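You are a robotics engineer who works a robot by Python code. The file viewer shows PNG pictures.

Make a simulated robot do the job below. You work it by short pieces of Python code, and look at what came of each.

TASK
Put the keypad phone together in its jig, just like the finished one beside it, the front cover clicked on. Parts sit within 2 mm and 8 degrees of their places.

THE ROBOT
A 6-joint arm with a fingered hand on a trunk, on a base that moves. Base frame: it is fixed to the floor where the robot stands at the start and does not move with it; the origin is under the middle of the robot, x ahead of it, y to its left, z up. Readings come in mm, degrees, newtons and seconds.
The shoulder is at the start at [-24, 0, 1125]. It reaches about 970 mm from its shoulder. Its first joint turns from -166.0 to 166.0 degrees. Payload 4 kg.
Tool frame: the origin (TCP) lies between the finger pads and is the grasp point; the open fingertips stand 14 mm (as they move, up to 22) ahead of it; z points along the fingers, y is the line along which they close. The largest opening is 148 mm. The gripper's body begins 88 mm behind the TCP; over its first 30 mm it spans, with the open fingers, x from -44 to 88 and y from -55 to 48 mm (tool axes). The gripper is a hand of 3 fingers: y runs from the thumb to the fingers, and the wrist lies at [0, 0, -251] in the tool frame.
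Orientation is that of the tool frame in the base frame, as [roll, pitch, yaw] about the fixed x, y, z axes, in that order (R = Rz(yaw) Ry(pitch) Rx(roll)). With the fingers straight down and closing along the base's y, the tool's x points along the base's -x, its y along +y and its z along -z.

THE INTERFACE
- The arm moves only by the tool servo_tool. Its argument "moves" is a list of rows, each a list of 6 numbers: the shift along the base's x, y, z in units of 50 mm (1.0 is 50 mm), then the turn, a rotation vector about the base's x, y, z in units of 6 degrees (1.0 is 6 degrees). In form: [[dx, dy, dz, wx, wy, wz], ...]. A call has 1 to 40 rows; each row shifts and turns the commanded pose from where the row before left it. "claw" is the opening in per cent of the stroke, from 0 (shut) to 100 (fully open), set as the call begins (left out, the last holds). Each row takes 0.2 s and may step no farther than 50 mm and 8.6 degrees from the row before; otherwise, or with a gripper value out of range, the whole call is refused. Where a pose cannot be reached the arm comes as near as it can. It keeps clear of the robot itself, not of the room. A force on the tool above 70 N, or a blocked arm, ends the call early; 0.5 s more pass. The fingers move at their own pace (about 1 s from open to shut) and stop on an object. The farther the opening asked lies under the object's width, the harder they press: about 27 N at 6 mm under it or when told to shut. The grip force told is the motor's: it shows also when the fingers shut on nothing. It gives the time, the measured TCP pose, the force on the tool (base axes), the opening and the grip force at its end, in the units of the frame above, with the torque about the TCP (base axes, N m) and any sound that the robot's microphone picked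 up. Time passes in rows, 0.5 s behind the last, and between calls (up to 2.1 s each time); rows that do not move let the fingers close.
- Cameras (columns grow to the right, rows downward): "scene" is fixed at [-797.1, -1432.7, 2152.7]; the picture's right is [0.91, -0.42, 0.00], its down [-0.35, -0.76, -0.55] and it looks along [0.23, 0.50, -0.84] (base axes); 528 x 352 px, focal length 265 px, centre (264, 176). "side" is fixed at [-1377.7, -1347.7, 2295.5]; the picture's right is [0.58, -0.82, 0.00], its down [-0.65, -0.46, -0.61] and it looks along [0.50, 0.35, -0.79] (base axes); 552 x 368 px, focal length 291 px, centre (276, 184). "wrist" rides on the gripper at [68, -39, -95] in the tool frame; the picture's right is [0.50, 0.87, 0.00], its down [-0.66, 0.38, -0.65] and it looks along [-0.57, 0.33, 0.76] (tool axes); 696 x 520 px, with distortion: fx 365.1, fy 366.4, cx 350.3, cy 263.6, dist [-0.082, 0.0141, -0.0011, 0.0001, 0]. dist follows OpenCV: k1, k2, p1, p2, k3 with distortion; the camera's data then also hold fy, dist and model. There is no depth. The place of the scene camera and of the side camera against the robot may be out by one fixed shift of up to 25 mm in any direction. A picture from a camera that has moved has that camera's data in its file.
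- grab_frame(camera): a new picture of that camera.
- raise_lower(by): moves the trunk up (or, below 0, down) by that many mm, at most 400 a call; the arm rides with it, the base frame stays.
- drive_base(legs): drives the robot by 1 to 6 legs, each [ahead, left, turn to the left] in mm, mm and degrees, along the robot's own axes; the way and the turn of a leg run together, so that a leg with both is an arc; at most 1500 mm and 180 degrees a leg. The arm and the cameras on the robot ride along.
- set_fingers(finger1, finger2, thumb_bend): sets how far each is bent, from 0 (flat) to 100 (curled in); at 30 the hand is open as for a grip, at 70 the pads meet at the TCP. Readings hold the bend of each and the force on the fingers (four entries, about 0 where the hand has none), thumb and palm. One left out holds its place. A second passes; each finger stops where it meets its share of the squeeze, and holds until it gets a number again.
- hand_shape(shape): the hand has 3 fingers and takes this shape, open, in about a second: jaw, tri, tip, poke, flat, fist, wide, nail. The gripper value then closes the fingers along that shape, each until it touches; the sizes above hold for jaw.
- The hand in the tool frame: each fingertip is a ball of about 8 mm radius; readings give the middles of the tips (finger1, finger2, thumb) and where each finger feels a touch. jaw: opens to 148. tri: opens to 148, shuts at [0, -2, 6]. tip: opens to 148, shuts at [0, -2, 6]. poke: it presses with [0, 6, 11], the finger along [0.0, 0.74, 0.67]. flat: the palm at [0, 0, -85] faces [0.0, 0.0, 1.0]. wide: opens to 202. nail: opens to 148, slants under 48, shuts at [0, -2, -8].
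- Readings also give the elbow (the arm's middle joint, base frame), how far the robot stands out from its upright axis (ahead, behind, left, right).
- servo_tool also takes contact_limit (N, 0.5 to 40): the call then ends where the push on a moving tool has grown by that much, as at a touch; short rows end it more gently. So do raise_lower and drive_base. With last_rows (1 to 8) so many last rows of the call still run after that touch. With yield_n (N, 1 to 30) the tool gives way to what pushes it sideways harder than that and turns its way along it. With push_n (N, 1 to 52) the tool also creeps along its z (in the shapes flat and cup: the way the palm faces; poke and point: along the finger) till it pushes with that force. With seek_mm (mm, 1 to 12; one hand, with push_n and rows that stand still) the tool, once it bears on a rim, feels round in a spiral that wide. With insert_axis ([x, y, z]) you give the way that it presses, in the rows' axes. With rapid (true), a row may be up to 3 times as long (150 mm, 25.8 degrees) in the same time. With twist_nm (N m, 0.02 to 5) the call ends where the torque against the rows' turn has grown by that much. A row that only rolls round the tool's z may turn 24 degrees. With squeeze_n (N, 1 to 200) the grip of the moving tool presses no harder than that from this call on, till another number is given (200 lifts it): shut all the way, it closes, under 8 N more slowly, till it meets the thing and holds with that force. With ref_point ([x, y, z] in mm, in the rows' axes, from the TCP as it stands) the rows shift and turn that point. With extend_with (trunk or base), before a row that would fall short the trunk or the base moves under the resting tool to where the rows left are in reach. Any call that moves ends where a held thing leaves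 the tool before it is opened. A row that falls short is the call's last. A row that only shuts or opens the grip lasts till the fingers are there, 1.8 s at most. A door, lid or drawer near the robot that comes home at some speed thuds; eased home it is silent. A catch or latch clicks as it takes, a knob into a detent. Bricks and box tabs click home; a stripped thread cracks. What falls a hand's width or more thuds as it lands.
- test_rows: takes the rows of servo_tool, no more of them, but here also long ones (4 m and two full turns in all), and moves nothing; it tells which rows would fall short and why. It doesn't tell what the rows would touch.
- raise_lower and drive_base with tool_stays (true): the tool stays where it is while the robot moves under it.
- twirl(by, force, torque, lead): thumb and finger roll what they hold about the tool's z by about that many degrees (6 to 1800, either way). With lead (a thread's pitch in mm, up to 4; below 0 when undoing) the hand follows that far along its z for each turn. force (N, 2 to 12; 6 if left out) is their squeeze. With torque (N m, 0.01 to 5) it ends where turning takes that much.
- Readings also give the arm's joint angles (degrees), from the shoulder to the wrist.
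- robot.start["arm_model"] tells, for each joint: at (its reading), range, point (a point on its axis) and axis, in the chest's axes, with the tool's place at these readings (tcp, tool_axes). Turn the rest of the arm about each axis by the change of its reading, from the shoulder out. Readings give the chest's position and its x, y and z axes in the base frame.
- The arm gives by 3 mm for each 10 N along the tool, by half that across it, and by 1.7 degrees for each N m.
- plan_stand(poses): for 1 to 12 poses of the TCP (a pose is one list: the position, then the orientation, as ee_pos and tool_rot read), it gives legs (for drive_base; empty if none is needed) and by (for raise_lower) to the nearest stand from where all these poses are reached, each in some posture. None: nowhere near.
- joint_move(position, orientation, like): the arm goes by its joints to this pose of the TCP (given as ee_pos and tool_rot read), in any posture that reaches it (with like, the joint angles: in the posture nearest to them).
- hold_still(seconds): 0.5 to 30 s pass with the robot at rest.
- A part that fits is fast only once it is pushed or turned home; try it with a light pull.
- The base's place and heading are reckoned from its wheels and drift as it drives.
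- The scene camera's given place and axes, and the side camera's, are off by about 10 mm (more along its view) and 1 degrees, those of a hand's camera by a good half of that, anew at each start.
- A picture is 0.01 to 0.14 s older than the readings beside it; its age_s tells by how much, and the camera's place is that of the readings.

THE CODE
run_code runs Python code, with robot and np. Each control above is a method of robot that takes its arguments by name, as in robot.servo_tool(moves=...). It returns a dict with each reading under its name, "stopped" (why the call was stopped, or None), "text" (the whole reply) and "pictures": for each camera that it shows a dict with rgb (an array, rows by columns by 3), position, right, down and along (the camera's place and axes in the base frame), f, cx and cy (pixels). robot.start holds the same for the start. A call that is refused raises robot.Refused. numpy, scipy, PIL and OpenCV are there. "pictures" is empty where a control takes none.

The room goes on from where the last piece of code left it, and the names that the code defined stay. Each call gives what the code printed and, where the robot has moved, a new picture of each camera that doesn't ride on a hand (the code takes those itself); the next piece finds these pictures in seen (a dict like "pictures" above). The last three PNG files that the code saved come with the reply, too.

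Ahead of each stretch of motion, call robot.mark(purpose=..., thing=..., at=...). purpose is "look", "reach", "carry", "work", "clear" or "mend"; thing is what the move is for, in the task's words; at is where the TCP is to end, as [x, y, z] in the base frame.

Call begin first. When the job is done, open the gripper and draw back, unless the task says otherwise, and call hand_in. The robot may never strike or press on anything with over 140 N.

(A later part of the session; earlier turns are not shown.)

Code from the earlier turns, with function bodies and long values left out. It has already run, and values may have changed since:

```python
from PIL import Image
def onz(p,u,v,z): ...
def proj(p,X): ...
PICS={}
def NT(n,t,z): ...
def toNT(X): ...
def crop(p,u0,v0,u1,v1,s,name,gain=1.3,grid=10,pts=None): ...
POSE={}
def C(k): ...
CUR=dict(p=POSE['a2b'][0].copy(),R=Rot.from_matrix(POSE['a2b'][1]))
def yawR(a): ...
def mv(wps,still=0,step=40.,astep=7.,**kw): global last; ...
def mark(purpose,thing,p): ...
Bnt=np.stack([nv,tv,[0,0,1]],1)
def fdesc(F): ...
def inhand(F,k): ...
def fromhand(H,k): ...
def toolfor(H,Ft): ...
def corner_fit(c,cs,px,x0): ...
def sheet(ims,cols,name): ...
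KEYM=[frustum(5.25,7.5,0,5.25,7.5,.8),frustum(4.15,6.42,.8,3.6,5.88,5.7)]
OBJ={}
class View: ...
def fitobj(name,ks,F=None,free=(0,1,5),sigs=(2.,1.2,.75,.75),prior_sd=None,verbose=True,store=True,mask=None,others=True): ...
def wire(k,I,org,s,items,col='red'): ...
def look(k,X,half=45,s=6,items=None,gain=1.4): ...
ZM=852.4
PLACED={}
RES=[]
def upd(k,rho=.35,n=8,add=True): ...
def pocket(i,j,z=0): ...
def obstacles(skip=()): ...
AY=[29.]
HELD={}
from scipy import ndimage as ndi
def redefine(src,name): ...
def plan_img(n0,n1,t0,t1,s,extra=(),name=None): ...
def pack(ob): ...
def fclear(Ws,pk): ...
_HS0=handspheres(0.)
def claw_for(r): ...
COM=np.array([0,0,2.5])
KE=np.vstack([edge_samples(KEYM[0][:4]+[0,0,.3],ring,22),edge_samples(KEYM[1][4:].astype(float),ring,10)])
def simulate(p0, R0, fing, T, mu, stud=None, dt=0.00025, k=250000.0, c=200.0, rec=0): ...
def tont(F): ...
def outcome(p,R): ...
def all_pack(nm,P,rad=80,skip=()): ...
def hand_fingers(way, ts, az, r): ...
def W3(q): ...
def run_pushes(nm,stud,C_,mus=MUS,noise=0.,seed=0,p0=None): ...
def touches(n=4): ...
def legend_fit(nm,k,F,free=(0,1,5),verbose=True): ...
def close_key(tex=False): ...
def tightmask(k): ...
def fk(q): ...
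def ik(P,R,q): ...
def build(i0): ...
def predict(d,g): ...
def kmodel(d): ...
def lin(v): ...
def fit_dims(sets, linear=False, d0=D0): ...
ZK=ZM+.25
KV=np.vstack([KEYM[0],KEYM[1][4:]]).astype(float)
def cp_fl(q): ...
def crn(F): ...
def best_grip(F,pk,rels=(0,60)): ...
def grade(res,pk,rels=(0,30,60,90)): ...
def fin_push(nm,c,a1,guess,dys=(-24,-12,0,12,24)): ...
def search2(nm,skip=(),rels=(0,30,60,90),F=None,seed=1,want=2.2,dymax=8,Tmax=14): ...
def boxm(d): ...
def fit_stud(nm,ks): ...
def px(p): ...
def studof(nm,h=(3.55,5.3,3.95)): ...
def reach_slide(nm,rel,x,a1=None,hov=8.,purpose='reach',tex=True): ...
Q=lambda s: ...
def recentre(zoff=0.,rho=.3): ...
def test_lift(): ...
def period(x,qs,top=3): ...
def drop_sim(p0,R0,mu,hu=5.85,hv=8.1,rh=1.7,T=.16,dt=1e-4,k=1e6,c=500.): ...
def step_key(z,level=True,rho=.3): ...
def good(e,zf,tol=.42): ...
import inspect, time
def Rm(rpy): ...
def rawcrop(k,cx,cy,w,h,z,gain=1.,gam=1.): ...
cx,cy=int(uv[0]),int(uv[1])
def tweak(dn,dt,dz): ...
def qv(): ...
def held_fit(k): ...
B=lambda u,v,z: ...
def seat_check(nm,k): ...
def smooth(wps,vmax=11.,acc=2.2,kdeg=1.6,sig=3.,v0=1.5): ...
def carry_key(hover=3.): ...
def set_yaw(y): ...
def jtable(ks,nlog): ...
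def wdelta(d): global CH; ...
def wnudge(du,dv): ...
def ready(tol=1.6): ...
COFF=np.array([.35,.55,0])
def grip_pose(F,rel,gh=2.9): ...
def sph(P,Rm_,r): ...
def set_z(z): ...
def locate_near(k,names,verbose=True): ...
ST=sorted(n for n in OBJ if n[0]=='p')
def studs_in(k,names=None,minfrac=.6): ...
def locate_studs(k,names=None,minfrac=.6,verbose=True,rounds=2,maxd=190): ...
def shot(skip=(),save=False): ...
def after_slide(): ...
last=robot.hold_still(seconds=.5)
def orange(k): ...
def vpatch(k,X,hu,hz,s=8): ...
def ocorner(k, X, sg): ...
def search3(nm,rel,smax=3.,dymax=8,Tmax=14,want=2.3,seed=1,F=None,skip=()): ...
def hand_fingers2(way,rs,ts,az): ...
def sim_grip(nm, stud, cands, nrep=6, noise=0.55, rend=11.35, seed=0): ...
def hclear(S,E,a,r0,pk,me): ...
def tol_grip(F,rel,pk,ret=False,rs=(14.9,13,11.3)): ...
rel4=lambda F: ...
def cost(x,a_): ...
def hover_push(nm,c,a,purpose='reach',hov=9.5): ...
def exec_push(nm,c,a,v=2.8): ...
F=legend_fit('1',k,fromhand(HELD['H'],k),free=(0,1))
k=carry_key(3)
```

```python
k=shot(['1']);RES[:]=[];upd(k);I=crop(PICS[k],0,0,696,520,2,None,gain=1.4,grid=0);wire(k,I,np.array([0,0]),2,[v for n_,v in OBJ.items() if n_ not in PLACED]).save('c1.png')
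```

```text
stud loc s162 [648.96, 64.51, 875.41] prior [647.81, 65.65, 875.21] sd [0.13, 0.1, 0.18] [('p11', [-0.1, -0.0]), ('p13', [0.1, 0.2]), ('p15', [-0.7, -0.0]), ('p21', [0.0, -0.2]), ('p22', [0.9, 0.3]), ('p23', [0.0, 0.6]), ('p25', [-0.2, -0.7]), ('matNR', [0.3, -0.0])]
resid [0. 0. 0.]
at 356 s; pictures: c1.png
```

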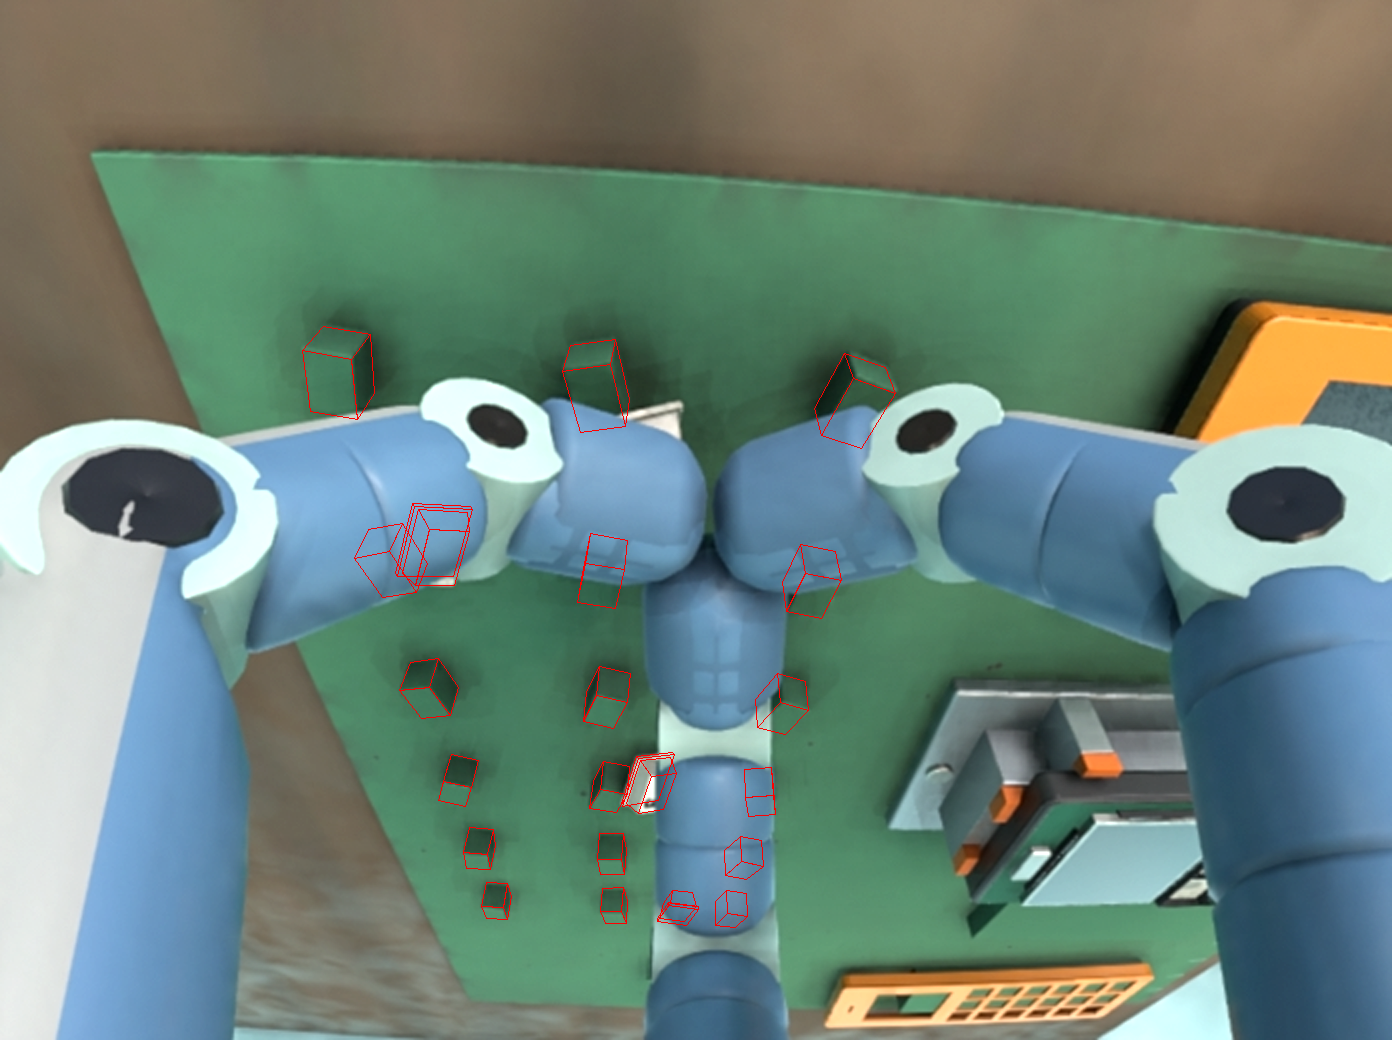

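```python
X=onz(C(k),341,202,ZM);print(toNT(X))
Pq=NT(657,72,867);mark('mend','1 key',Pq)
mv([(Pq,yawR(63),8)],still=1,claw=claw_for(17),squeeze_n=200);AY[0]=63
k=shot(['1']);upd(k)
sheet([look(k,NT(657,72,854),110,3,items=[],gain=1.5),look(k,NT(657,72,854),110,3,gain=1.5)],2,'c1.png')
```

```text
[653.5  62.  852.4]
t 356.5  ee [657.   72.4 867. ] F [0.0, -0.5, 0.1] gap 17.6 ff [0.1, 0.0, 0.1] tips [[13.8, 8.0, -8.3], [-15.1, 7.9, -7.5], [0.6, -17.6, -9.0]] touch None j6 -158.5 
stud loc s163 [657.95, 73.25, 866.53] prior [656.93, 73.08, 867.0] sd [0.09, 0.09, 0.11] [('p02', [-1.0, 0.1]), ('p03', [0.1, 0.1]), ('p04', [-0.1, 0.8]), ('p05', [-3.2, -0.9]), ('p11', [0.0, -0.1]), ('p12', [0.2, 0.1]), ('p13', [0.5, 0.1]), ('p15', [-0.2, 0.3]), ('p21', [0.2, -0.2]), ('p22', [0.9, 0.1]), ('p23', [0.1, 0.4]), ('matNR', [0.1, -0.8])]
resid [ 0.47  0.63 -0.24]
at 356 s; pictures: scene, side, c1.png
```

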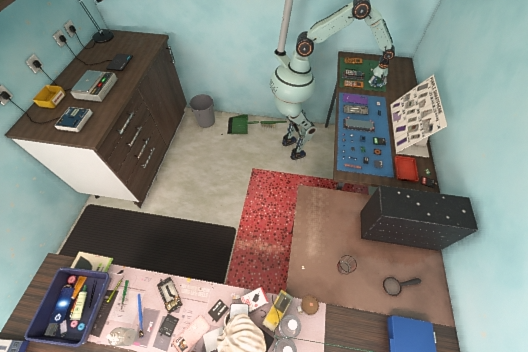

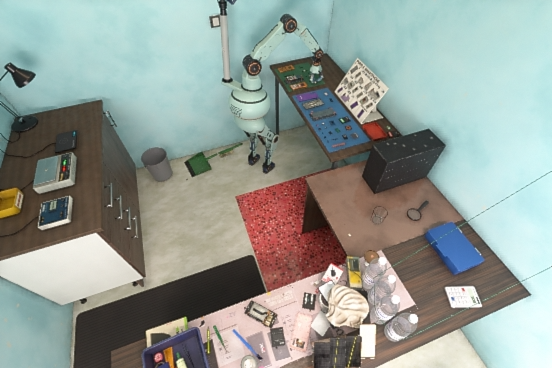

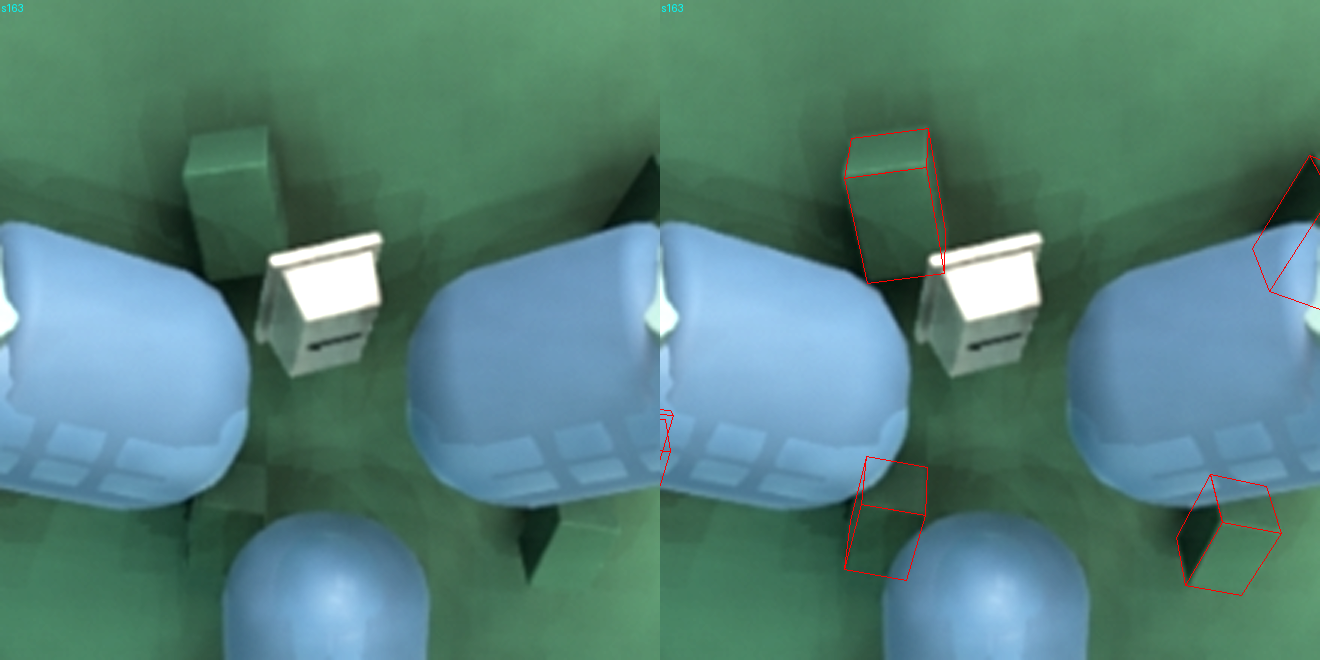

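```python
X=NT(658,69,857);u_,v_=proj(C(k),X)[0];u0,v0=int(u_-35),int(v_-35);print(u0,v0)
crop(PICS[k],u0,v0,u0+70,v0+70,12,None,gain=1.1,grid=5).save('c1.png')
```

```text
320 186
at 356 s; pictures: c1.png
```

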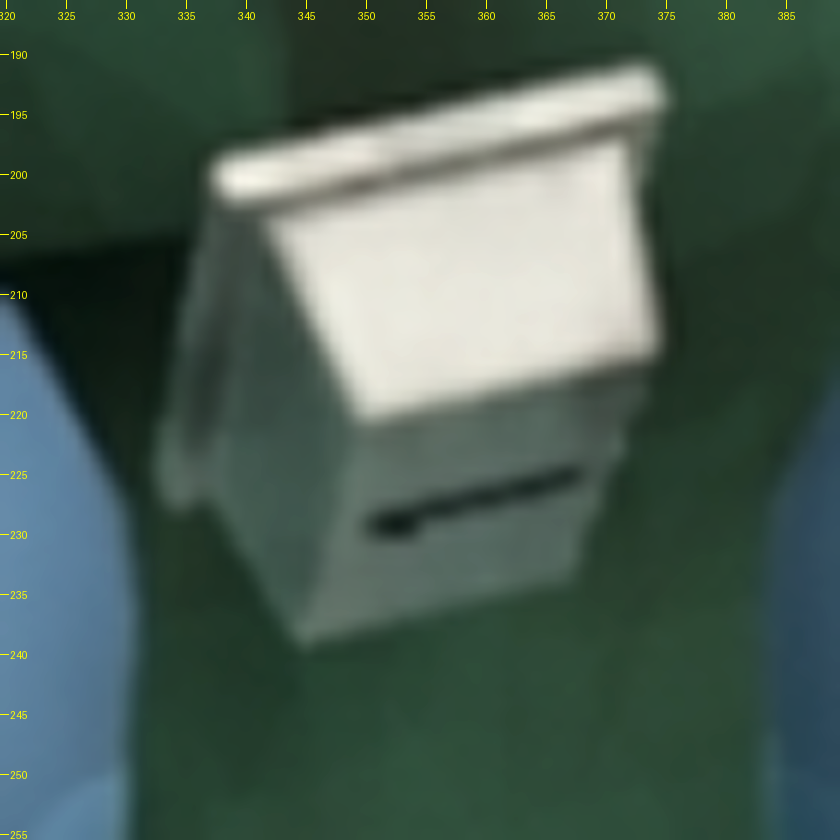

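```python
cs=[(3.6,-5.9,5.7),(-3.6,-5.9,5.7),(3.6,5.9,5.7),(-3.6,5.9,5.7),(5.3,-7.5,-.25),(-5.3,-7.5,-.25),(5.3,7.5,.75)]
pxs=[(349.7,220.3),(374,214.5),(344.8,239),(367.3,233.5),(337.3,198.5),(373.5,191),(334,228)]
G=corner_fit(C(k),cs,pxs,[658,69,856,10,-25,0]);print(fdesc(G),crn(G))
OBJ['1']=(KEYM,G);G=fitobj('1',[k],F=G,free=range(6),mask=tightmask(k),sigs=(1.2,.75,.75),verbose=False,store=False);print(fdesc(G),crn(G))
def settle_ray(G,k):
    d=G[0]-C(k)['position'];d/=np.linalg.norm(d);zmin=min(c[2] for c in crn(G));return (G[0]+d*(ZM-zmin)/d[2],G[1])
G=settle_ray(G,k);OBJ['1']=(KEYM,G);print(fdesc(G),crn(G))
sp,sR,sh=studof('p15');top4=[(sp+sR@(sh*np.array([a,b,1]))) for a in(-1,1) for b in(-1,1)];p_,R_=tont(G);print([(x.round(1).tolist(),((x-p_)@R_).round(2).tolist()) for x in top4])
sheet([look(k,G[0],35,8,items=[OBJ['1'],OBJ['p15']],gain=1.3)],1,'c1.png')
```

```text
[659.11, 65.04, 856.88, 6.16, -27.02, -21.58] [[653.7, 57.8, 858.4], [654.7, 71.1, 851.5], [663.7, 58.8, 861.8], [664.7, 72.1, 854.9]]
[659.32, 65.16, 856.96, 5.41, -26.31, -22.82] [[653.8, 57.9, 858.2], [655.1, 71.3, 851.6], [663.7, 58.8, 861.9], [665.0, 72.2, 855.3]]
[659.36, 64.65, 857.76, 5.41, -26.31, -22.82] [[653.9, 57.4, 859.0], [655.1, 70.8, 852.4], [663.8, 58.3, 862.7], [665.0, 71.7, 856.1]]
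[([664.3, 50.9, 7.9], [4.3, -12.96, -5.68]), ([662.2, 61.3, 7.9], [3.3, -3.84, -0.37]), ([671.2, 52.3, 7.9], [10.93, -11.17, -7.51]), ([669.2, 62.7, 7.9], [9.92, -2.05, -2.2])]
at 356 s; pictures: c1.png
```

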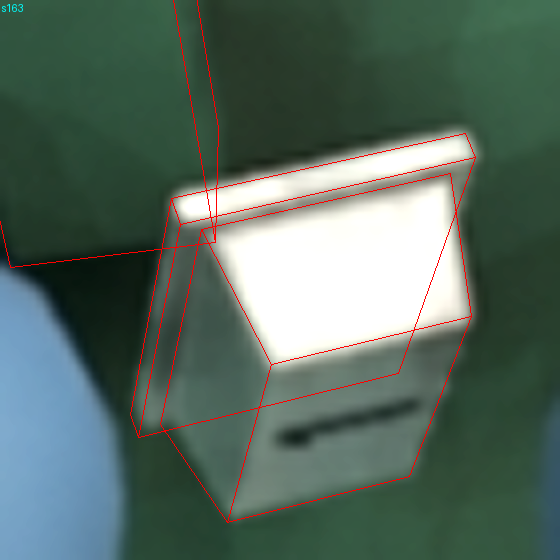

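```python
stp=pack([o for o in obstacles() if o[0] in ST]);AS=np.arange(0,120,5.)
WS=np.array([np.vstack([sph(-yawR(a).apply(COFF),yawR(a).as_matrix(),r) for r in (14.9,11.3)]) for a in AS]);WR=np.tile(_HS0[:,3],2);low=(WS[0][:,2]-WR)<7.;WS=WS[:,low];WR=WR[low]
def field(n,t,z=ZK+2.9):
    P=NT(n,t,z);near=np.linalg.norm(stp[0]-P,axis=1)<55;W=(WS+P).reshape(-1,3)
    q=np.abs(np.einsum('oij,osi->osj',stp[1][near],W[None]-stp[0][near][:,None]))-stp[2][near][:,None]
    return ((np.linalg.norm(np.maximum(q,0),axis=2)+np.minimum(q.max(2),0)).min(0).reshape(len(AS),-1)-WR).min(1)
NS=np.arange(612,724,1.);TS=np.arange(36,284,1.);FLD=np.array([[field(n,t) for t in TS] for n in NS])
import colorsys
mx=FLD.max(2);am_=AS[FLD.argmax(2)];img=np.zeros(mx.shape+(3,),np.uint8)
for i in range(len(NS)):
    for j in range(len(TS)):
        if mx[i,j]>.8: img[i,j]=np.array(colorsys.hsv_to_rgb(am_[i,j]/120,1,min(1,.25+mx[i,j]/4)))*255
I=plan_img(611.5,723.5,35.5,283.5,5.6);B_=Image.fromarray(img[::-1,::-1]).resize(I.size,Image.NEAREST);A_=np.array(I).astype(int);m=np.abs(A_-[30,70,40]).sum(2)>0;O=np.array(B_);O[m]=A_[m];Image.fromarray(O).save('b.png')
```

```text
at 356 s; pictures: b.png
```

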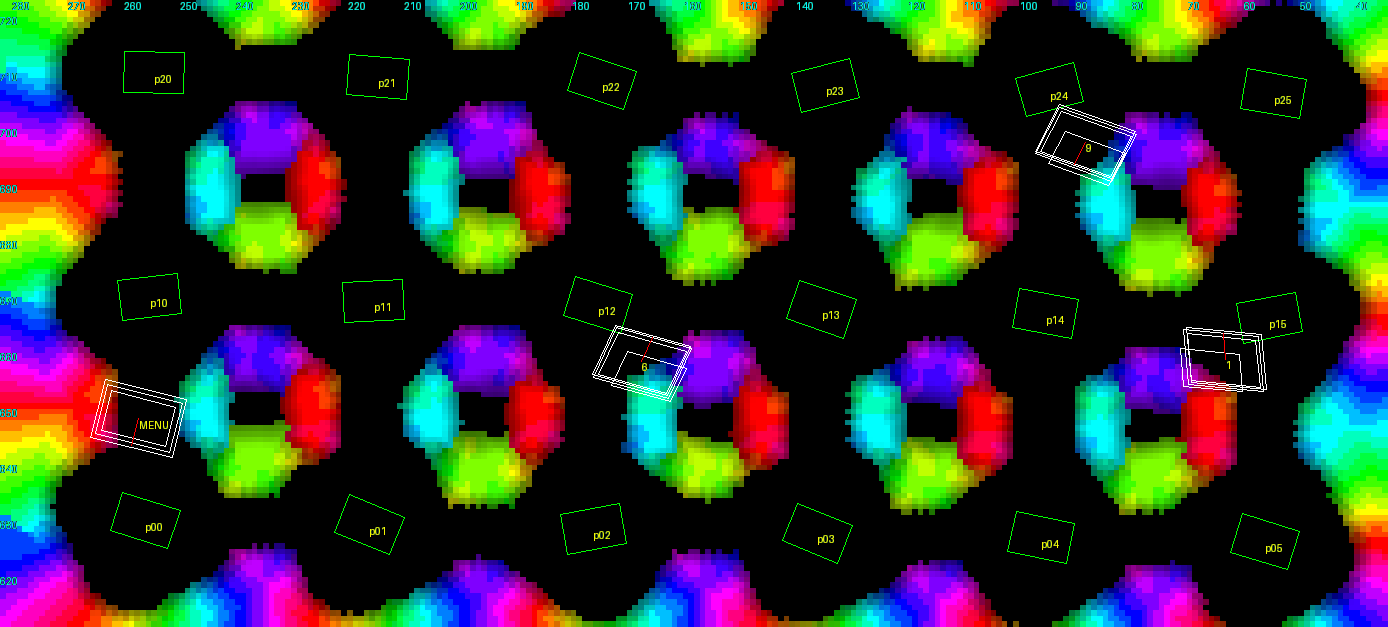

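```python
src=inspect.getsource(simulate).replace("Ms.append(np.repeat(mu[:,2:],len(rad),1))","Ms.append(np.where(rad[None]>1,.5+mu[:,2:]*2,mu[:,2:]))");redefine(src,'simulate')
FLDp=np.concatenate([FLD,FLD[:,:,:1]],2)
def fld(n,t,a): return ndi.map_coordinates(FLDp,[np.asarray(n)-NS[0],np.asarray(t)-TS[0],(np.asarray(a)%120)/5],order=1,mode='nearest')
def egrade(P,yw):
    best=np.full(yw.shape,-9.);anyb=np.full(yw.shape,-9.);y=np.radians(yw)
    for kk,sg in ((0,1),(60,-1)):
        for dy in (-3,0,3):
            for ac in (-.6,0,.6):
                for al in (-1,1,2.2):
                    n=P[...,0]+ac*np.cos(y)-sg*al*np.sin(y);t=P[...,1]+ac*np.sin(y)+sg*al*np.cos(y);best=np.maximum(best,fld(n,t,yw+kk+dy))
    for a in AS:
        for dn,dt_ in ((0,0),(1.2,0),(-1.2,0),(0,1.2),(0,-1.2)): anyb=np.maximum(anyb,fld(P[...,0]+dn,P[...,1]+dt_,yw*0+a))
    return best,anyb
def sample2(nm,n,dirs,dist,hz,azs=45,rr=(14.9,24),need=1.6,seed=0,tmax=60,lat=7,skip=()):
    rng=np.random.default_rng(seed);F=OBJ[nm][1];p,R=tont(F);c0=p+R@COM;pk=all_pack(nm,F[0],75,skip);me=pack([o for o in obstacles() if o[0]==nm]);out=[];t0=time.time();tr=0
    KVw=p+KV@R.T
    while len(out)<n and time.time()-t0<tmax:
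        tr+=1;th=np.radians(rng.uniform(*dirs));u=np.array([np.cos(th),np.sin(th),0]);l=np.array([-u[1],u[0],0]);az=th+np.pi+np.radians(rng.uniform(-azs,azs));r=rng.uniform(*rr);h=rng.uniform(*hz)
        o_=np.array([np.cos(az),np.sin(az),0]);R_=yawR(np.degrees(az)-30).as_matrix();o=R_@COFF;b=np.r_[c0[:2],h]+l*rng.uniform(-lat,lat)-o_*r;D=rng.uniform(*dist)+1.5
        if fclear([sph(W3(b-u*14+u*D*s)-o,R_,r) for s in (.2,1)],pk)[0]<need-1.5: continue
        prev=None
        for back in np.arange(20,5,-1.):
            S=b-u*back
            if fclear([sph(W3(S)-o,R_,r),sph(W3(S+[0,0,4])-o,R_,r)],me)[0]<1.4:
                if prev is not None: break
            else: prev=S
        else: continue
        S=prev
        if fclear([sph(W3(S+u*D*s)-o,R_,r) for s in (0,.25,.5,.75,1)],pk)[0]>=need: out.append((S,S+u*D,az,r))
    print('tries',tr,len(out));return out,pk
def rate(res):
    e,an=egrade(res[0],res[2]);flat_=res[1]<4
    sc=np.where(flat_,np.where(e>.9,2+np.minimum(e,2.5)*.4,np.where(an>1.2,1+.1*np.minimum(an,3),.3)),np.where(res[1]<50,-.5,-4));return sc-np.maximum(0,res[3]-.15)*3,e,an
def report2(CP,res,n=8):
    sc,e,an=rate(res);idx=np.argsort(-sc.mean(1))[:n]
    for i in idx: c=CP[i];print(i,'sc',sc[i].mean().round(2),'S',c[0].round(1).tolist(),'d',(c[1]-c[0])[:2].round(1).tolist(),'az',round(np.degrees(c[2])%360),'r',round(c[3],1),'tilt',res[1][i].round().tolist(),'E',e[i].round(1).tolist(),'any',an[i].round(1).tolist(),'pos',res[0][i,0,:2].round(1).tolist(),'yaw',res[2][i].round().tolist())
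    return idx
t0=time.time();MUS=np.array([[.6,.45,.1],[1.,.6,.2],[.8,.8,.15]])
CP,pk=sample2('1',220,(100,230),(6,17),(2,11),seed=1)
res=run_pushes('1','p15',CP,mus=MUS[:2]);idx=report2(CP,res,12);print(time.time()-t0)
```

```text
tries 1224 220
1 sc -3.16 S [663.3, 73.9, 9.8] d [-7.3, 10.4] az 267 r 22.7 tilt [0.0, 180.0] E [-1.1, 1.4] any [0.2, 3.8] pos [660.6, 69.6] yaw [14.0, -167.0]
0 sc -4.0 S [655.4, 58.4, 10.5] d [-11.8, 2.8] az 27 r 16.2 tilt [180.0, 180.0] E [0.1, 0.1] any [1.1, 0.9] pos [646.8, 61.4] yaw [-168.0, -167.0]
2 sc -4.0 S [654.4, 71.1, 10.7] d [-7.9, 10.1] az 321 r 22.2 tilt [180.0, 180.0] E [0.1, 0.1] any [1.1, 0.9] pos [646.8, 61.4] yaw [-168.0, -167.0]
3 sc -4.0 S [650.4, 68.9, 9.6] d [-10.9, -11.1] az 37 r 17.6 tilt [180.0, 180.0] E [-1.2, -1.1] any [1.0, 0.6] pos [647.0, 61.1] yaw [-163.0, -164.0]
4 sc -4.0 S [650.6, 72.0, 10.1] d [-10.4, -3.2] az 12 r 16.8 tilt [180.0, 180.0] E [-0.1, -0.1] any [1.1, 0.9] pos [646.9, 61.3] yaw [-167.0, -167.0]
5 sc -4.0 S [663.0, 48.5, 9.6] d [-5.6, -5.4] az 71 r 21.0 tilt [180.0, 180.0] E [0.1, 0.1] any [1.1, 0.9] pos [646.8, 61.4] yaw [-168.0, -167.0]
6 sc -4.0 S [660.7, 71.2, 10.0] d [-4.8, 6.1] az 300 r 19.1 tilt [180.0, 180.0] E [0.1, 0.1] any [1.1, 0.9] pos [646.8, 61.4] yaw [-168.0, -167.0]
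7 sc -4.0 S [653.6, 70.5, 10.7] d [-10.0, -5.2] az 348 r 15.7 tilt [180.0, 180.0] E [0.1, 0.1] any [1.1, 0.9] pos [646.8, 61.4] yaw [-168.0, -167.0]
8 sc -4.0 S [661.6, 69.3, 9.9] d [-3.8, 7.5] az 287 r 18.0 tilt [180.0, 180.0] E [0.6, 0.3] any [1.2, 1.0] pos [646.8, 61.5] yaw [-170.0, -168.0]
9 sc -4.0 S [654.3, 70.7, 10.5] d [-13.9, -0.2] az 338 r 18.5 tilt [180.0, 180.0] E [0.1, 0.1] any [1.1, 0.9] pos [646.8, 61.4] yaw [-168.0, -167.0]
10 sc -4.0 S [652.0, 61.7, 10.2] d [-6.6, 8.6] az 333 r 17.4 tilt [180.0, 180.0] E [0.1, 0.1] any [1.1, 0.9] pos [646.8, 61.4] yaw [-168.0, -167.0]
11 sc -4.0 S [656.1, 51.7, 10.5] d [-18.0, -3.1] az 40 r 18.2 tilt [180.0, 180.0] E [0.1, 0.1] any [1.1, 0.9] pos [646.8, 61.4] yaw [-168.0, -167.0]
72.64446640014648
at 356 s; pictures: none, as the robot has not moved
```

```python
def vis(nm,ks):
    out=[]
    for k_ in ks:
        try: v=View(k_,nm,OBJ[nm][1],mask=tightmask(k_))
        except Exception: continue
        P=proj(C(k_),OBJ[nm][1][0])[0]
        if v.ok and v.frac>.8 and 30<P[0]<666 and 30<P[1]<490: out.append((k_,round(v.frac,2),round(np.linalg.norm(C(k_)['position']-OBJ[nm][1][0]))))
    return out
allk=[k_ for k_ in POSE if k_[0]=='s' and k_[1:].isdigit() and int(k_[1:])>=78]
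for nm in ('6','9','MENU'): print(nm,sorted(vis(nm,allk),key=lambda q:q[2])[:14])
print(COM)
sheet([look('s162',G[0],35,6,items=[OBJ['1']],gain=1.3),look('s163',G[0],35,6,items=[OBJ['1']],gain=1.3)],2,'c1.png')
```

```text
6 [('s147', np.float64(0.98), 166), ('s90', np.float64(1.0), 233), ('s91', np.float64(1.0), 233), ('s92', np.float64(1.0), 235), ('s89', np.float64(1.0), 238)]
9 [('s137', np.float64(1.0), 103), ('s138', np.float64(1.0), 103), ('s132', np.float64(1.0), 110), ('s157', np.float64(0.99), 136), ('s158', np.float64(0.99), 136), ('s159', np.float64(0.98), 136), ('s154', np.float64(0.9), 137), ('s156', np.float64(0.95), 137), ('s160', np.float64(0.93), 137), ('s155', np.float64(0.96), 138), ('s126', np.float64(1.0), 221), ('s127', np.float64(1.0), 222), ('s128', np.float64(1.0), 222), ('s125', np.float64(1.0), 223)]
MENU [('s126', np.float64(1.0), 85), ('s127', np.float64(1.0), 85), ('s128', np.float64(1.0), 86), ('s125', np.float64(1.0), 94), ('s90', np.float64(1.0), 155), ('s91', np.float64(1.0), 155), ('s92', np.float64(1.0), 157), ('s89', np.float64(1.0), 161), ('s147', np.float64(1.0), 249), ('s151', np.float64(1.0), 249), ('s149', np.float64(0.85), 250), ('s150', np.float64(0.86), 250), ('s148', np.float64(0.84), 251), ('s153', np.float64(0.89), 253)]
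[0.  0.  2.5]
at 356 s; pictures: c1.png
```

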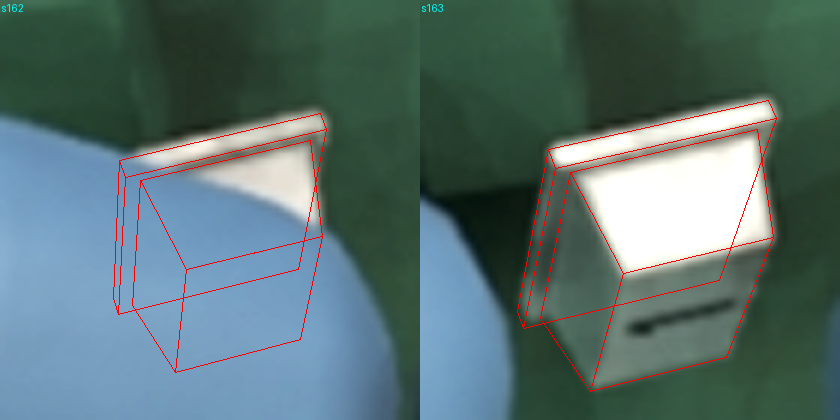

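```python
for k_ in ('s125','s126','s127','s128'): locate_studs(k_,verbose=False)
def support(nm,stud):
    G=OBJ[nm][1];p_,R_=tont(G);cr=np.array(crn(G))-[0,0,ZM];sp,sR,sh=studof(stud);top4=np.array([(sp+sR@(sh*np.array([a,b,1]))) for a in(-1,1) for b in(-1,1)]);q=(top4-p_)@R_
    j=np.argmin(np.linalg.norm(q-np.clip(q,[-5.3,-7.5,-.25],[5.3,7.5,-.25]),axis=1));ft=cr[cr[:,2].argmin()];c=p_+R_@COM;d=(top4[j]-ft)[:2];d/=np.linalg.norm(d)
    print(nm,fdesc(G),'corners',cr.round(1).tolist(),'stud corner',top4[j].round(1).tolist(),'in key',q[j].round(2).tolist(),'COM',c.round(1).tolist(),'off line',round(d[0]*(c-ft)[1]-d[1]*(c-ft)[0],2),'tilt',round(np.degrees(np.arccos(R_[2,2]))))
G9=fitobj('9',['s132','s137','s138','s154','s157','s159'],free=range(6),sigs=(2,1.2,.75,.75),verbose=False,store=True);support('9','p24')
G6=fitobj('6',['s147','s125','s127','s162','s163','s90','s154'],free=range(6),sigs=(1.5,1.2,.75,.75),verbose=False,store=True);support('6','p12');support('1','p15')
GM=fitobj('MENU',['s125','s126','s127','s90'],free=(0,1,5),sigs=(2,1.2,.75,.75),verbose=False,store=True);print(fdesc(GM))
sheet([look('s132',G9[0],45,4,gain=1.1),look('s137',G9[0],45,4,gain=1.1),look('s157',G9[0],30,6,gain=1.5),look('s147',G6[0],30,6,gain=1.4),look('s125',G6[0],30,6,gain=1.4),look('s127',GM[0],60,3,gain=1.2)],3,'c1.png')
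```

```text
9 [698.04, 90.06, 857.33, 155.25, 6.46, -30.0] corners [[704.8, 94.6, 9.1], [700.1, 81.1, 4.7], [696.2, 99.1, 4.8], [691.5, 85.5, 0.3]] stud corner [705.4, 90.0, 7.9] in key [-7.26, -3.14, -1.12] COM [696.8, 89.8, 7.1] off line 2.44 tilt 31
6 [659.17, 168.99, 858.2, -23.66, 14.5, -28.82] corners [[653.0, 164.5, 0.8], [656.6, 177.8, 6.7], [662.0, 160.3, 4.5], [665.6, 173.6, 10.4]] stud corner [664.0, 172.8, 7.9] in key [3.41, 5.37, -1.45] COM [658.0, 168.4, 7.9] off line 0.09 tilt 32
1 [659.36, 64.65, 857.76, 5.41, -26.31, -22.82] corners [[653.9, 57.4, 6.6], [655.1, 70.8, 0.0], [663.8, 58.3, 10.3], [665.0, 71.7, 3.7]] stud corner [662.2, 61.3, 7.9] in key [3.3, -3.84, -0.37] COM [658.5, 65.8, 7.4] off line -0.33 tilt 34
[648.75, 258.79, 858.1, 14.52, 0.0, 180.0]
at 356 s; pictures: c1.png
```

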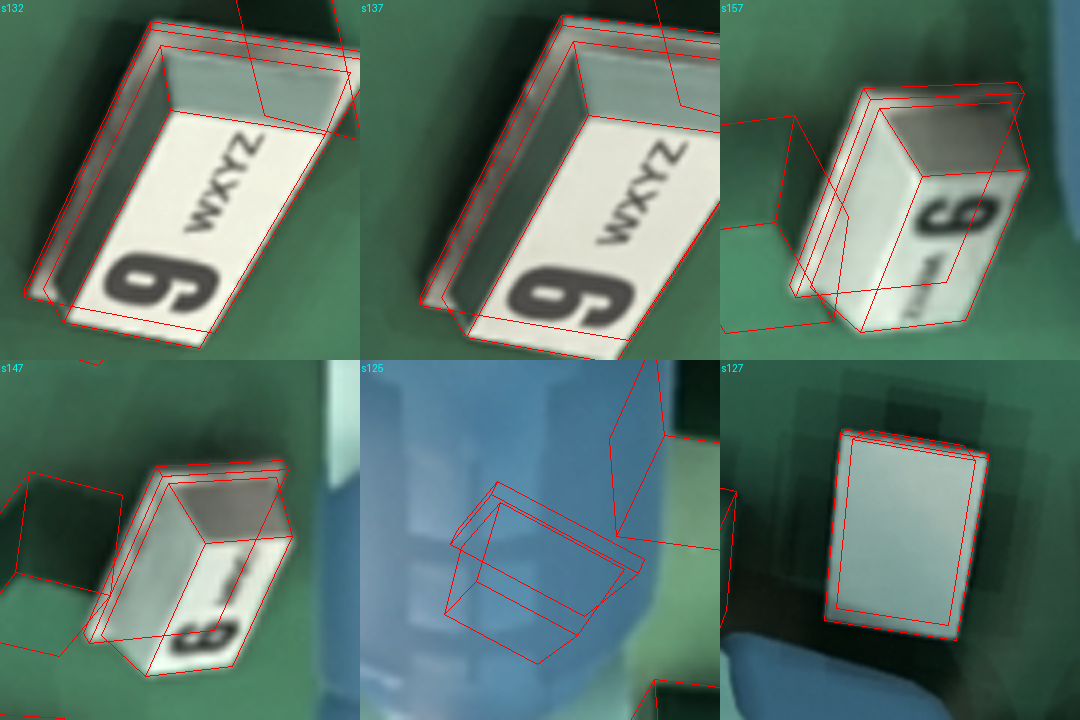

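```python
src=inspect.getsource(simulate)
src=src.replace("v+=(Fc.sum(1)+[0,0,-9810.])*dt;tq=np.einsum('nji,nj->ni',R,np.cross(r,Fc).sum(1))","""if it==0: ra=np.zeros((N,3));mur=mu[:,3] if mu.shape[1]>3 else np.full(N,.5)
        lim=mur*fn[:,:-nf].sum(1);ra+=w*dt;tr_=-k*4*ra-c*2*w;tr_*=np.minimum(1,lim/np.maximum(np.linalg.norm(tr_,axis=1),1e-9))[:,None];ra*=np.minimum(1,lim/np.maximum(k*4*np.linalg.norm(ra,axis=1),1e-9))[:,None]
        v+=(Fc.sum(1)+[0,0,-9810.])*dt;tq=np.einsum('nji,nj->ni',R,np.cross(r,Fc).sum(1)+tr_)""").replace(".5+mu[:,2:]*2,mu[:,2:])",".5+mu[:,2:3]*2,mu[:,2:3])")
redefine(src,'simulate')
MUS=np.array([[.7,.6,.1,.5],[1.,.9,.2,.9],[.8,.5,.15,.6]])
def rest_test(nm,stud,mus):
    p,R=tont(OBJ[nm][1]);N=len(mus);way=np.tile(np.array([[0,0,100.]]*2),(N,1,1))
    o=simulate(np.tile(p,(N,1)),np.tile(R,(N,1,1)),hand_fingers(way,np.array([0,1.]),np.zeros(N),np.full(N,15.)),.3,mus,studof(stud));tl,yw=outcome(*o[:2]);print(nm,[(m.tolist(),(q-p).round(1).tolist(),round(t)) for m,q,t in zip(mus,o[0],tl)]);return o
o=rest_test('1','p15',np.array([[m1,m2,.1,mr] for m1,m2 in ((.5,.4),(.7,.6),(1,.9)) for mr in (.2,.5,.9)]))
```

```text
1 [([0.5, 0.4, 0.1, 0.2], [-12.9, -3.0, 0.3], 180), ([0.5, 0.4, 0.1, 0.5], [-0.0, -0.0, -0.2], 33), ([0.5, 0.4, 0.1, 0.9], [-0.0, -0.0, -0.2], 33), ([0.7, 0.6, 0.1, 0.2], [-12.2, -3.4, 0.3], 180), ([0.7, 0.6, 0.1, 0.5], [0.0, -0.1, -0.2], 33), ([0.7, 0.6, 0.1, 0.9], [0.0, -0.1, -0.2], 33), ([1.0, 0.9, 0.1, 0.2], [-11.5, -3.5, 0.3], 180), ([1.0, 0.9, 0.1, 0.5], [0.0, -0.1, -0.2], 33), ([1.0, 0.9, 0.1, 0.9], [0.0, -0.1, -0.2], 33)]
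at 356 s; pictures: none, as the robot has not moved
```

```python
t0=time.time();MUS=np.array([[.6,.5,.1,.45],[1.,.8,.2,.8],[.8,.5,.15,.6]])
CP,pk=sample2('1',420,(40,240),(5,17),(2,11),seed=2)
res=run_pushes('1','p15',CP,mus=MUS[:2]);idx=report2(CP,res,14);print(time.time()-t0,(res[1]>150).mean(),(res[1]<4).mean())
```

```text
tries 2389 420
173 sc 0.95 S [655.1, 71.8, 10.9] d [0.9, 18.1] az 257 r 17.1 tilt [0.0, 40.0] E [1.9, -1.4] any [2.5, -1.3] pos [659.8, 73.7] yaw [-28.0, 25.0]
374 sc 0.8 S [661.5, 75.4, 9.7] d [-8.1, 13.3] az 277 r 23.8 tilt [0.0, 0.0] E [-0.2, 0.3] any [0.7, 3.3] pos [660.4, 70.6] yaw [15.0, -1.0]
137 sc 0.72 S [653.7, 68.9, 9.6] d [-2.9, 8.0] az 303 r 21.1 tilt [0.0, 0.0] E [-2.7, -1.1] any [0.3, 1.4] pos [659.5, 68.5] yaw [12.0, 16.0]
185 sc 0.72 S [653.0, 65.2, 3.6] d [-16.4, -3.6] az 26 r 20.0 tilt [0.0, 0.0] E [-3.0, -2.9] any [1.3, -0.4] pos [648.5, 62.2] yaw [30.0, 31.0]
61 sc 0.3 S [653.9, 67.7, 8.4] d [0.0, 7.6] az 274 r 17.0 tilt [0.0, 0.0] E [-1.7, -2.1] any [0.0, 0.1] pos [660.7, 69.1] yaw [12.0, 9.0]
263 sc 0.28 S [648.8, 65.7, 6.5] d [-17.6, -2.7] az 20 r 22.0 tilt [0.0, 0.0] E [0.4, -1.9] any [-0.1, 0.7] pos [656.8, 63.6] yaw [-4.0, 21.0]
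21 sc 0.18 S [656.6, 67.4, 6.3] d [2.5, 12.0] az 250 r 17.4 tilt [0.0, 0.0] E [-3.1, -2.3] any [-0.2, 0.6] pos [663.4, 70.9] yaw [-14.0, -7.0]
249 sc 0.16 S [647.6, 67.6, 5.7] d [-12.6, -7.7] az 18 r 22.9 tilt [0.0, 0.0] E [-2.0, -1.8] any [-1.5, -0.8] pos [653.7, 58.5] yaw [24.0, -15.0]
350 sc 0.12 S [643.5, 70.9, 10.1] d [-3.7, 13.4] az 302 r 23.9 tilt [0.0, 38.0] E [1.7, 0.7] any [1.9, 2.6] pos [657.8, 70.0] yaw [-26.0, -5.0]
299 sc -0.21 S [663.8, 64.7, 9.9] d [5.9, 13.5] az 229 r 16.9 tilt [0.0, 0.0] E [-1.0, -2.2] any [-0.9, -1.2] pos [664.5, 70.7] yaw [-48.0, 7.0]
248 sc -0.4 S [648.9, 65.2, 9.2] d [1.7, 7.1] az 299 r 17.8 tilt [0.0, 34.0] E [-1.8, -1.2] any [0.2, -1.1] pos [660.1, 68.9] yaw [14.0, 21.0]
135 sc -0.43 S [655.8, 76.3, 10.3] d [4.2, 9.1] az 256 r 21.8 tilt [0.0, 37.0] E [-0.0, -1.4] any [0.9, -1.2] pos [659.7, 70.5] yaw [-16.0, 28.0]
146 sc -0.5 S [640.0, 68.6, 10.0] d [-4.9, -5.2] az 23 r 21.4 tilt [46.0, 33.0] E [-1.0, -2.3] any [-0.9, -1.0] pos [658.5, 63.3] yaw [-0.0, 5.0]
344 sc -0.5 S [654.3, 68.7, 9.9] d [-3.8, 12.3] az 309 r 20.6 tilt [64.0, 0.0] E [-2.7, 2.9] any [-0.9, 3.8] pos [658.6, 63.8] yaw [11.0, 23.0]
133.4567368030548 0.030952380952380953 0.11666666666666667
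at 356 s; pictures: none, as the robot has not moved
```

```python
import os
print(os.cpu_count(), len(os.sched_getaffinity(0)))
print(np.histogram(res[1],[0,4,20,45,60,75,100,150,181])[0])
print(len(KE),len(KV))
```

```text
2 2
[ 98   8 137  83  53   7 428  26]
        q=np.concatenate([q[:,keep],q[:,ends],A_+sb[...,None]*B_],1);vc=np.concatenate([vc[:,keep],vc[:,ends],vc[:,bi]],1);rad=np.r_[rad[keep],rad[ends],rad[bi]]
        for f in (cp_cap,cp_fl):
            cp=f(q);e=cp-q;d=np.linalg.norm(e,axis=2);Ps.append(o[:,None]+cp@Rt);Ns.append((e/np.maximum(d,1e-6)[...,None])@Rt);Ds.append(rad-d);Vs.append(vc);Ms.append(np.where(rad[None]>1,.5+mu[:,2:3]*2,mu[:,2:3]));nf+=len(rad)
        P=np.concatenate(Ps,1);Nn=np.concatenate(Ns,1);D=np.concatenate(Ds,1);M=np.concatenate(Ms,1);r=P-p[:,None]
        vr=v[:,None]+np.cross(w[:,None],r)-np.concatenate(Vs,1);vn=(vr*Nn).sum(2);vt=vr-vn[...,None]*Nn
        fn=np.where(D>0,np.maximum(k*D-c*vn,0),0)
        if acc is None: acc=np.zeros_like(P)
        acc+=vt*dt;acc-=(acc*Nn).sum(2)[...,None]*Nn
        ft=-k*acc-c*.6*vt;m=np.linalg.norm(ft,axis=2);s=np.minimum(1,M*fn/np.maximum(m,1e-9));ft*=s[...,None]
        acc*=np.minimum(1,M*fn/np.maximum(k*np.linalg.norm(acc,axis=2),1e-9))[...,None]
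        Fc=fn[...,None]*Nn+ft;fmax=np.maximum(fmax,D[:,-nf:].max(1))
        if it==0: ra=np.zeros((N,3));mur=mu[:,3] if mu.shape[1]>3 else np.full(N,.5)
        lim=mur*fn[:,:-nf].sum(1);ra+=w*dt;tr_=-k*4*ra-c*2*w;tr_*=np.minimum(1,lim/np.maximum(np.linalg.norm(tr_,axis=1),1e-9))[:,None];ra*=np.minimum(1,lim/np.maximum(k*4*np.linalg.norm(ra,axis=1),1e-9))[:,None]
        v+=(Fc.sum(1)+[0,0,-9810.])*dt;tq=np.einsum('nji,nj->ni',R,np.cross(r,Fc).sum(1)+tr_);wb=np.einsum('nji,nj->ni',R,w)
        wb+=(tq-np.cross(wb,wb*KI))/KI*dt;w=np.einsum('nij,nj->ni',R,wb);p+=v*dt;R=Rot.from_rotvec(w*dt).as_matrix()@R
        if rec and it%rec==0: hist.append((p-R@COM,R.copy()))
    return p-R@COM,R,fmax,hist

128 12
at 356 s; pictures: none, as the robot has not moved
```

```python
import multiprocessing as mp
def run_paths(nm,stud,C_,mus,noise=.5,seed=0,p0=None,T=(0,.06,.36,.62,.7),Tend=.85):
    # C_: list of (way (3,3), az, r)
    rng=np.random.default_rng(seed);p,R=tont(OBJ[nm][1]) if p0 is None else p0;m=len(mus);N=len(C_)*m
    Wy=np.repeat([c[0] for c in C_],m,0);Wy=Wy+rng.normal(0,noise,(N,1,3))*[1,1,.9]+rng.normal(0,noise*.4,(N,3,3))
    way=np.concatenate([Wy[:,:1],Wy,Wy[:,2:]+(Wy[:,1:2]-Wy[:,2:])*.15+[0,0,8]],1);az=np.repeat([c[1] for c in C_],m);rr=np.repeat([c[2] for c in C_],m);mu=np.tile(mus,(len(C_),1))
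    def part(sl): return simulate(np.tile(p,(N,1))[sl],np.tile(R,(N,1,1))[sl],hand_fingers(way[sl],np.array(T),az[sl],rr[sl]),Tend,mu[sl],None if stud is None else studof(stud))[:3]
    h=N//2;rd,wr=os.pipe();pid=os.fork()
    import pickle
    if pid==0:
        try:
            os.close(rd);f=os.fdopen(wr,'wb');pickle.dump(part(slice(h,N)),f);f.close()
        finally: os._exit(0)
    os.close(wr);a=part(slice(0,h));f=os.fdopen(rd,'rb');b=pickle.load(f);f.close();os.waitpid(pid,0)
    o=[np.concatenate([x,y]) for x,y in zip(a,b)];tl,yw=outcome(*o[:2]);return o[0].reshape(-1,m,3),tl.reshape(-1,m),yw.reshape(-1,m),o[2].reshape(-1,m),o[1].reshape(-1,m,3,3)
def mkpath(nm,x,pk,me,need=1.5):
    az,r,lat,h1,th1,D1,h2,th2,D2=x;p,R=tont(OBJ[nm][1]);c0=p+R@COM;azr=np.radians(az);o_=np.array([np.cos(azr),np.sin(azr),0]);R_=yawR(az-30).as_matrix();o=R_@COFF
    u=np.array([np.cos(np.radians(th1)),np.sin(np.radians(th1)),0]);u2=np.array([np.cos(np.radians(th2)),np.sin(np.radians(th2)),0]);l=np.array([-u[1],u[0],0])
    b=np.r_[c0[:2],h1]+l*lat-o_*(r-4.3);prev=None
    for back in np.arange(17,2,-.7):
        S=b-u*back
        if fclear([sph(W3(S)-o,R_,r),sph(W3(S+[0,0,4])-o,R_,r)],me)[0]<1.5:
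            if prev is not None: break
        else: prev=S
    else: return None
    S=prev;M=S+u*(D1+1.5);E=M+u2*D2;E[2]=h2
    c=fclear([sph(W3(q)-o,R_,r) for q in (S,(S+M)/2,M,(M+E)/2,E)],pk)[0]
    return (np.array([S,M,E]),azr,r,c) if c>=need else None
def cem(nm,stud,lo,hi,n=110,iters=3,mus=None,seed=0,x0=None,sd0=None,rate_=None,need=1.5,skip=()):
    mus=MUS4 if mus is None else mus;rng=np.random.default_rng(seed);lo,hi=np.array(lo,float),np.array(hi,float);pk=all_pack(nm,OBJ[nm][1][0],80,skip);me=pack([o for o in obstacles() if o[0]==nm]);el=x0;ALL=[]
    for it in range(iters):
        X=[];C_=[];t0=time.time()
        while len(X)<n and time.time()-t0<25:
            x=rng.uniform(lo,hi) if el is None else np.clip(el[rng.integers(len(el))]+rng.normal(0,1,len(lo))*(hi-lo)*(.1 if sd0 is None else sd0)*.75**it,lo,hi)
            c=mkpath(nm,x,pk,me,need)
            if c is not None: X.append(x);C_.append(c)
        res=run_paths(nm,stud,C_,mus,seed=seed+it);sc=(rate_ or rate2)(res);s=sc.mean(1);idx=np.argsort(-s)[:10];el=np.array(X)[idx];print('it',it,len(X),'best',s[idx[:5]].round(2),'mean',s.mean().round(2),round(time.time()-t0))
    for i in idx[:5]: showres(X[i],C_[i],res,i)
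    return el,[C_[i] for i in idx]
def rate2(res):
    e,an=egrade(res[0],res[2]);tl=res[1]
    return np.where(tl<4,np.where(e>.9,2+np.minimum(e,2.5)*.4,np.where(an>1.2,1.2+.1*np.minimum(an,3),.3+.1*np.maximum(an,-3))),np.where(tl<50,-.6,-4))-np.maximum(0,res[3]-.2)*3
def showres(x,c,res,i):
    e,an=egrade(res[0][i],res[2][i]);print(np.round(x,1).tolist(),'clear',round(c[3],1),'\n    tilt',res[1][i].round().tolist(),'E',e.round(1).tolist(),'any',an.round(1).tolist(),'pos',res[0][i,:,:2].mean(0).round(1).tolist(),'yaw',res[2][i].round().tolist(),'pen',res[3][i].max().round(2))
MUS4=np.array([[.6,.5,.1,.45],[1.,.8,.2,.8],[.8,.5,.15,.6],[1.,.6,.1,.5]])
el,CC=cem('1','p15',[225,14.9,-3,4,60,4,2.5,70,2],[320,24,7,10.5,140,11,8,200,12],n=130,iters=3)
```

```text
it 0 130 best [1.4 1.  0.9 0.7 0.6] mean -1.78 49
it 1 130 best [2.1 2.  1.8 1.7 1.6] mean -0.53 48
it 2 130 best [2.3 2.1 1.9 1.9 1.9] mean 0.44 43
[239.5, 19.3, 6.1, 5.2, 104.6, 5.4, 6.9, 113.5, 7.5] clear 3.2 
    tilt [0.0, 0.0, 0.0, 0.0] E [0.7, 1.9, 1.6, 1.6] any [1.3, 1.9, 1.4, 1.9] pos [657.7, 69.7] yaw [-17.0, -30.0, -27.0, -34.0] pen 0.1
[270.2, 15.3, 6.0, 6.3, 111.9, 6.7, 6.9, 145.2, 2.8] clear 1.7 
    tilt [0.0, 0.0, 0.0, 0.0] E [-2.6, 1.7, 1.3, 1.7] any [0.9, 1.5, 1.2, 1.4] pos [657.2, 68.3] yaw [5.0, -21.0, -21.0, -24.0] pen 0.12
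[295.3, 19.0, 5.5, 8.9, 83.6, 9.8, 6.4, 164.6, 5.4] clear 1.5 
    tilt [0.0, 0.0, 0.0, 0.0] E [0.4, 1.2, 1.0, 1.2] any [1.1, 2.2, 1.7, 1.6] pos [658.3, 70.4] yaw [-10.0, -16.0, -15.0, -17.0] pen 0.12
[298.5, 17.7, 2.6, 9.0, 77.6, 7.5, 8.0, 141.4, 4.8] clear 1.6 
    tilt [0.0, 0.0, 0.0, 0.0] E [-2.0, 0.3, 2.2, 2.9] any [0.4, 2.4, 2.7, 3.1] pos [658.4, 71.5] yaw [9.0, -11.0, -23.0, -25.0] pen 0.1
[239.9, 17.2, 6.4, 5.6, 106.6, 4.9, 6.7, 124.9, 7.4] clear 3.5 
    tilt [0.0, 0.0, 0.0, 0.0] E [-2.1, 1.2, 1.0, 1.2] any [-0.1, 1.2, 1.1, 1.2] pos [658.5, 68.6] yaw [11.0, -26.0, -27.0, -27.0] pen 0.08
at 356 s; pictures: none, as the robot has not moved
```

```python
x0=np.array([[239.5,19.3,6.1,5.2,104.6,5.4,5.,100,10],[239.9,17.2,6.4,5.6,106.6,4.9,5.,95,11],[239.5,19.3,6.1,5.2,104.6,5.4,6.9,113.5,7.5],[240,16,6,5.4,100,5.4,4.,85,11]])
el,CC=cem('1','p15',[225,14.9,2,3.5,70,3,2.8,55,4],[255,21,8,8,125,9,8,135,15],n=100,iters=3,x0=x0,sd0=.14,mus=np.vstack([MUS4,[[.7,.5,.12,.4],[.9,.7,.2,.6]]]))
```

```text
it 0 100 best [2.7 2.5 2.4 2.3 2.2] mean 0.77 52
it 1 100 best [2.8 2.8 2.8 2.7 2.7] mean 1.51 51
it 2 100 best [3.  2.9 2.8 2.6 2.6] mean 1.98 46
[237.4, 19.0, 3.8, 5.0, 105.5, 7.5, 6.9, 103.4, 8.0] clear 1.6 
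    tilt [0.0, 0.0, 0.0, 0.0, 0.0, 0.0] E [3.8, 4.2, 3.5, 2.8, 3.8, 4.3] any [3.9, 4.2, 3.5, 2.5, 4.1, 4.4] pos [657.6, 74.5] yaw [-33.0, -30.0, -36.0, -31.0, -33.0, -27.0] pen 0.19
[244.5, 18.8, 4.7, 4.8, 104.5, 6.3, 6.0, 119.9, 7.6] clear 1.7 
    tilt [0.0, 0.0, 0.0, 0.0, 0.0, 0.0] E [1.1, 2.7, 3.9, 2.0, 2.3, 2.9] any [1.8, 2.8, 3.8, 2.0, 2.3, 2.7] pos [657.3, 71.6] yaw [-18.0, -36.0, -33.0, -26.0, -26.0, -34.0] pen 0.1
[239.8, 18.5, 3.9, 4.4, 105.0, 4.3, 5.4, 125.7, 8.4] clear 1.8 
    tilt [0.0, 0.0, 0.0, 0.0, 0.0, 0.0] E [1.0, 2.6, 1.5, 2.6, 2.7, 2.7] any [1.4, 2.7, 1.8, 2.7, 2.5, 2.7] pos [656.9, 70.9] yaw [-17.0, -38.0, -23.0, -38.0, -26.0, -32.0] pen 0.1
[238.2, 19.3, 4.7, 3.9, 108.5, 5.1, 6.5, 106.0, 11.3] clear 1.6 
    tilt [0.0, 0.0, 0.0, 0.0, 0.0, 0.0] E [-1.9, 2.9, 4.2, 4.1, 1.0, 3.4] any [2.0, 4.4, 4.4, 4.3, 3.9, 3.7] pos [657.0, 74.5] yaw [-3.0, -43.0, -36.0, -38.0, -12.0, -40.0] pen 0.11
[239.9, 18.6, 3.5, 4.0, 102.5, 4.8, 5.7, 118.8, 8.9] clear 1.7 
    tilt [0.0, 0.0, 0.0, 0.0, 0.0, 0.0] E [0.6, 4.4, 2.9, 2.8, 1.1, 2.5] any [1.3, 3.7, 2.7, 2.7, 3.4, 2.6] pos [657.0, 71.8] yaw [-15.0, -34.0, -34.0, -34.0, -15.0, -36.0] pen 0.11
at 356 s; pictures: none, as the robot has not moved
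```

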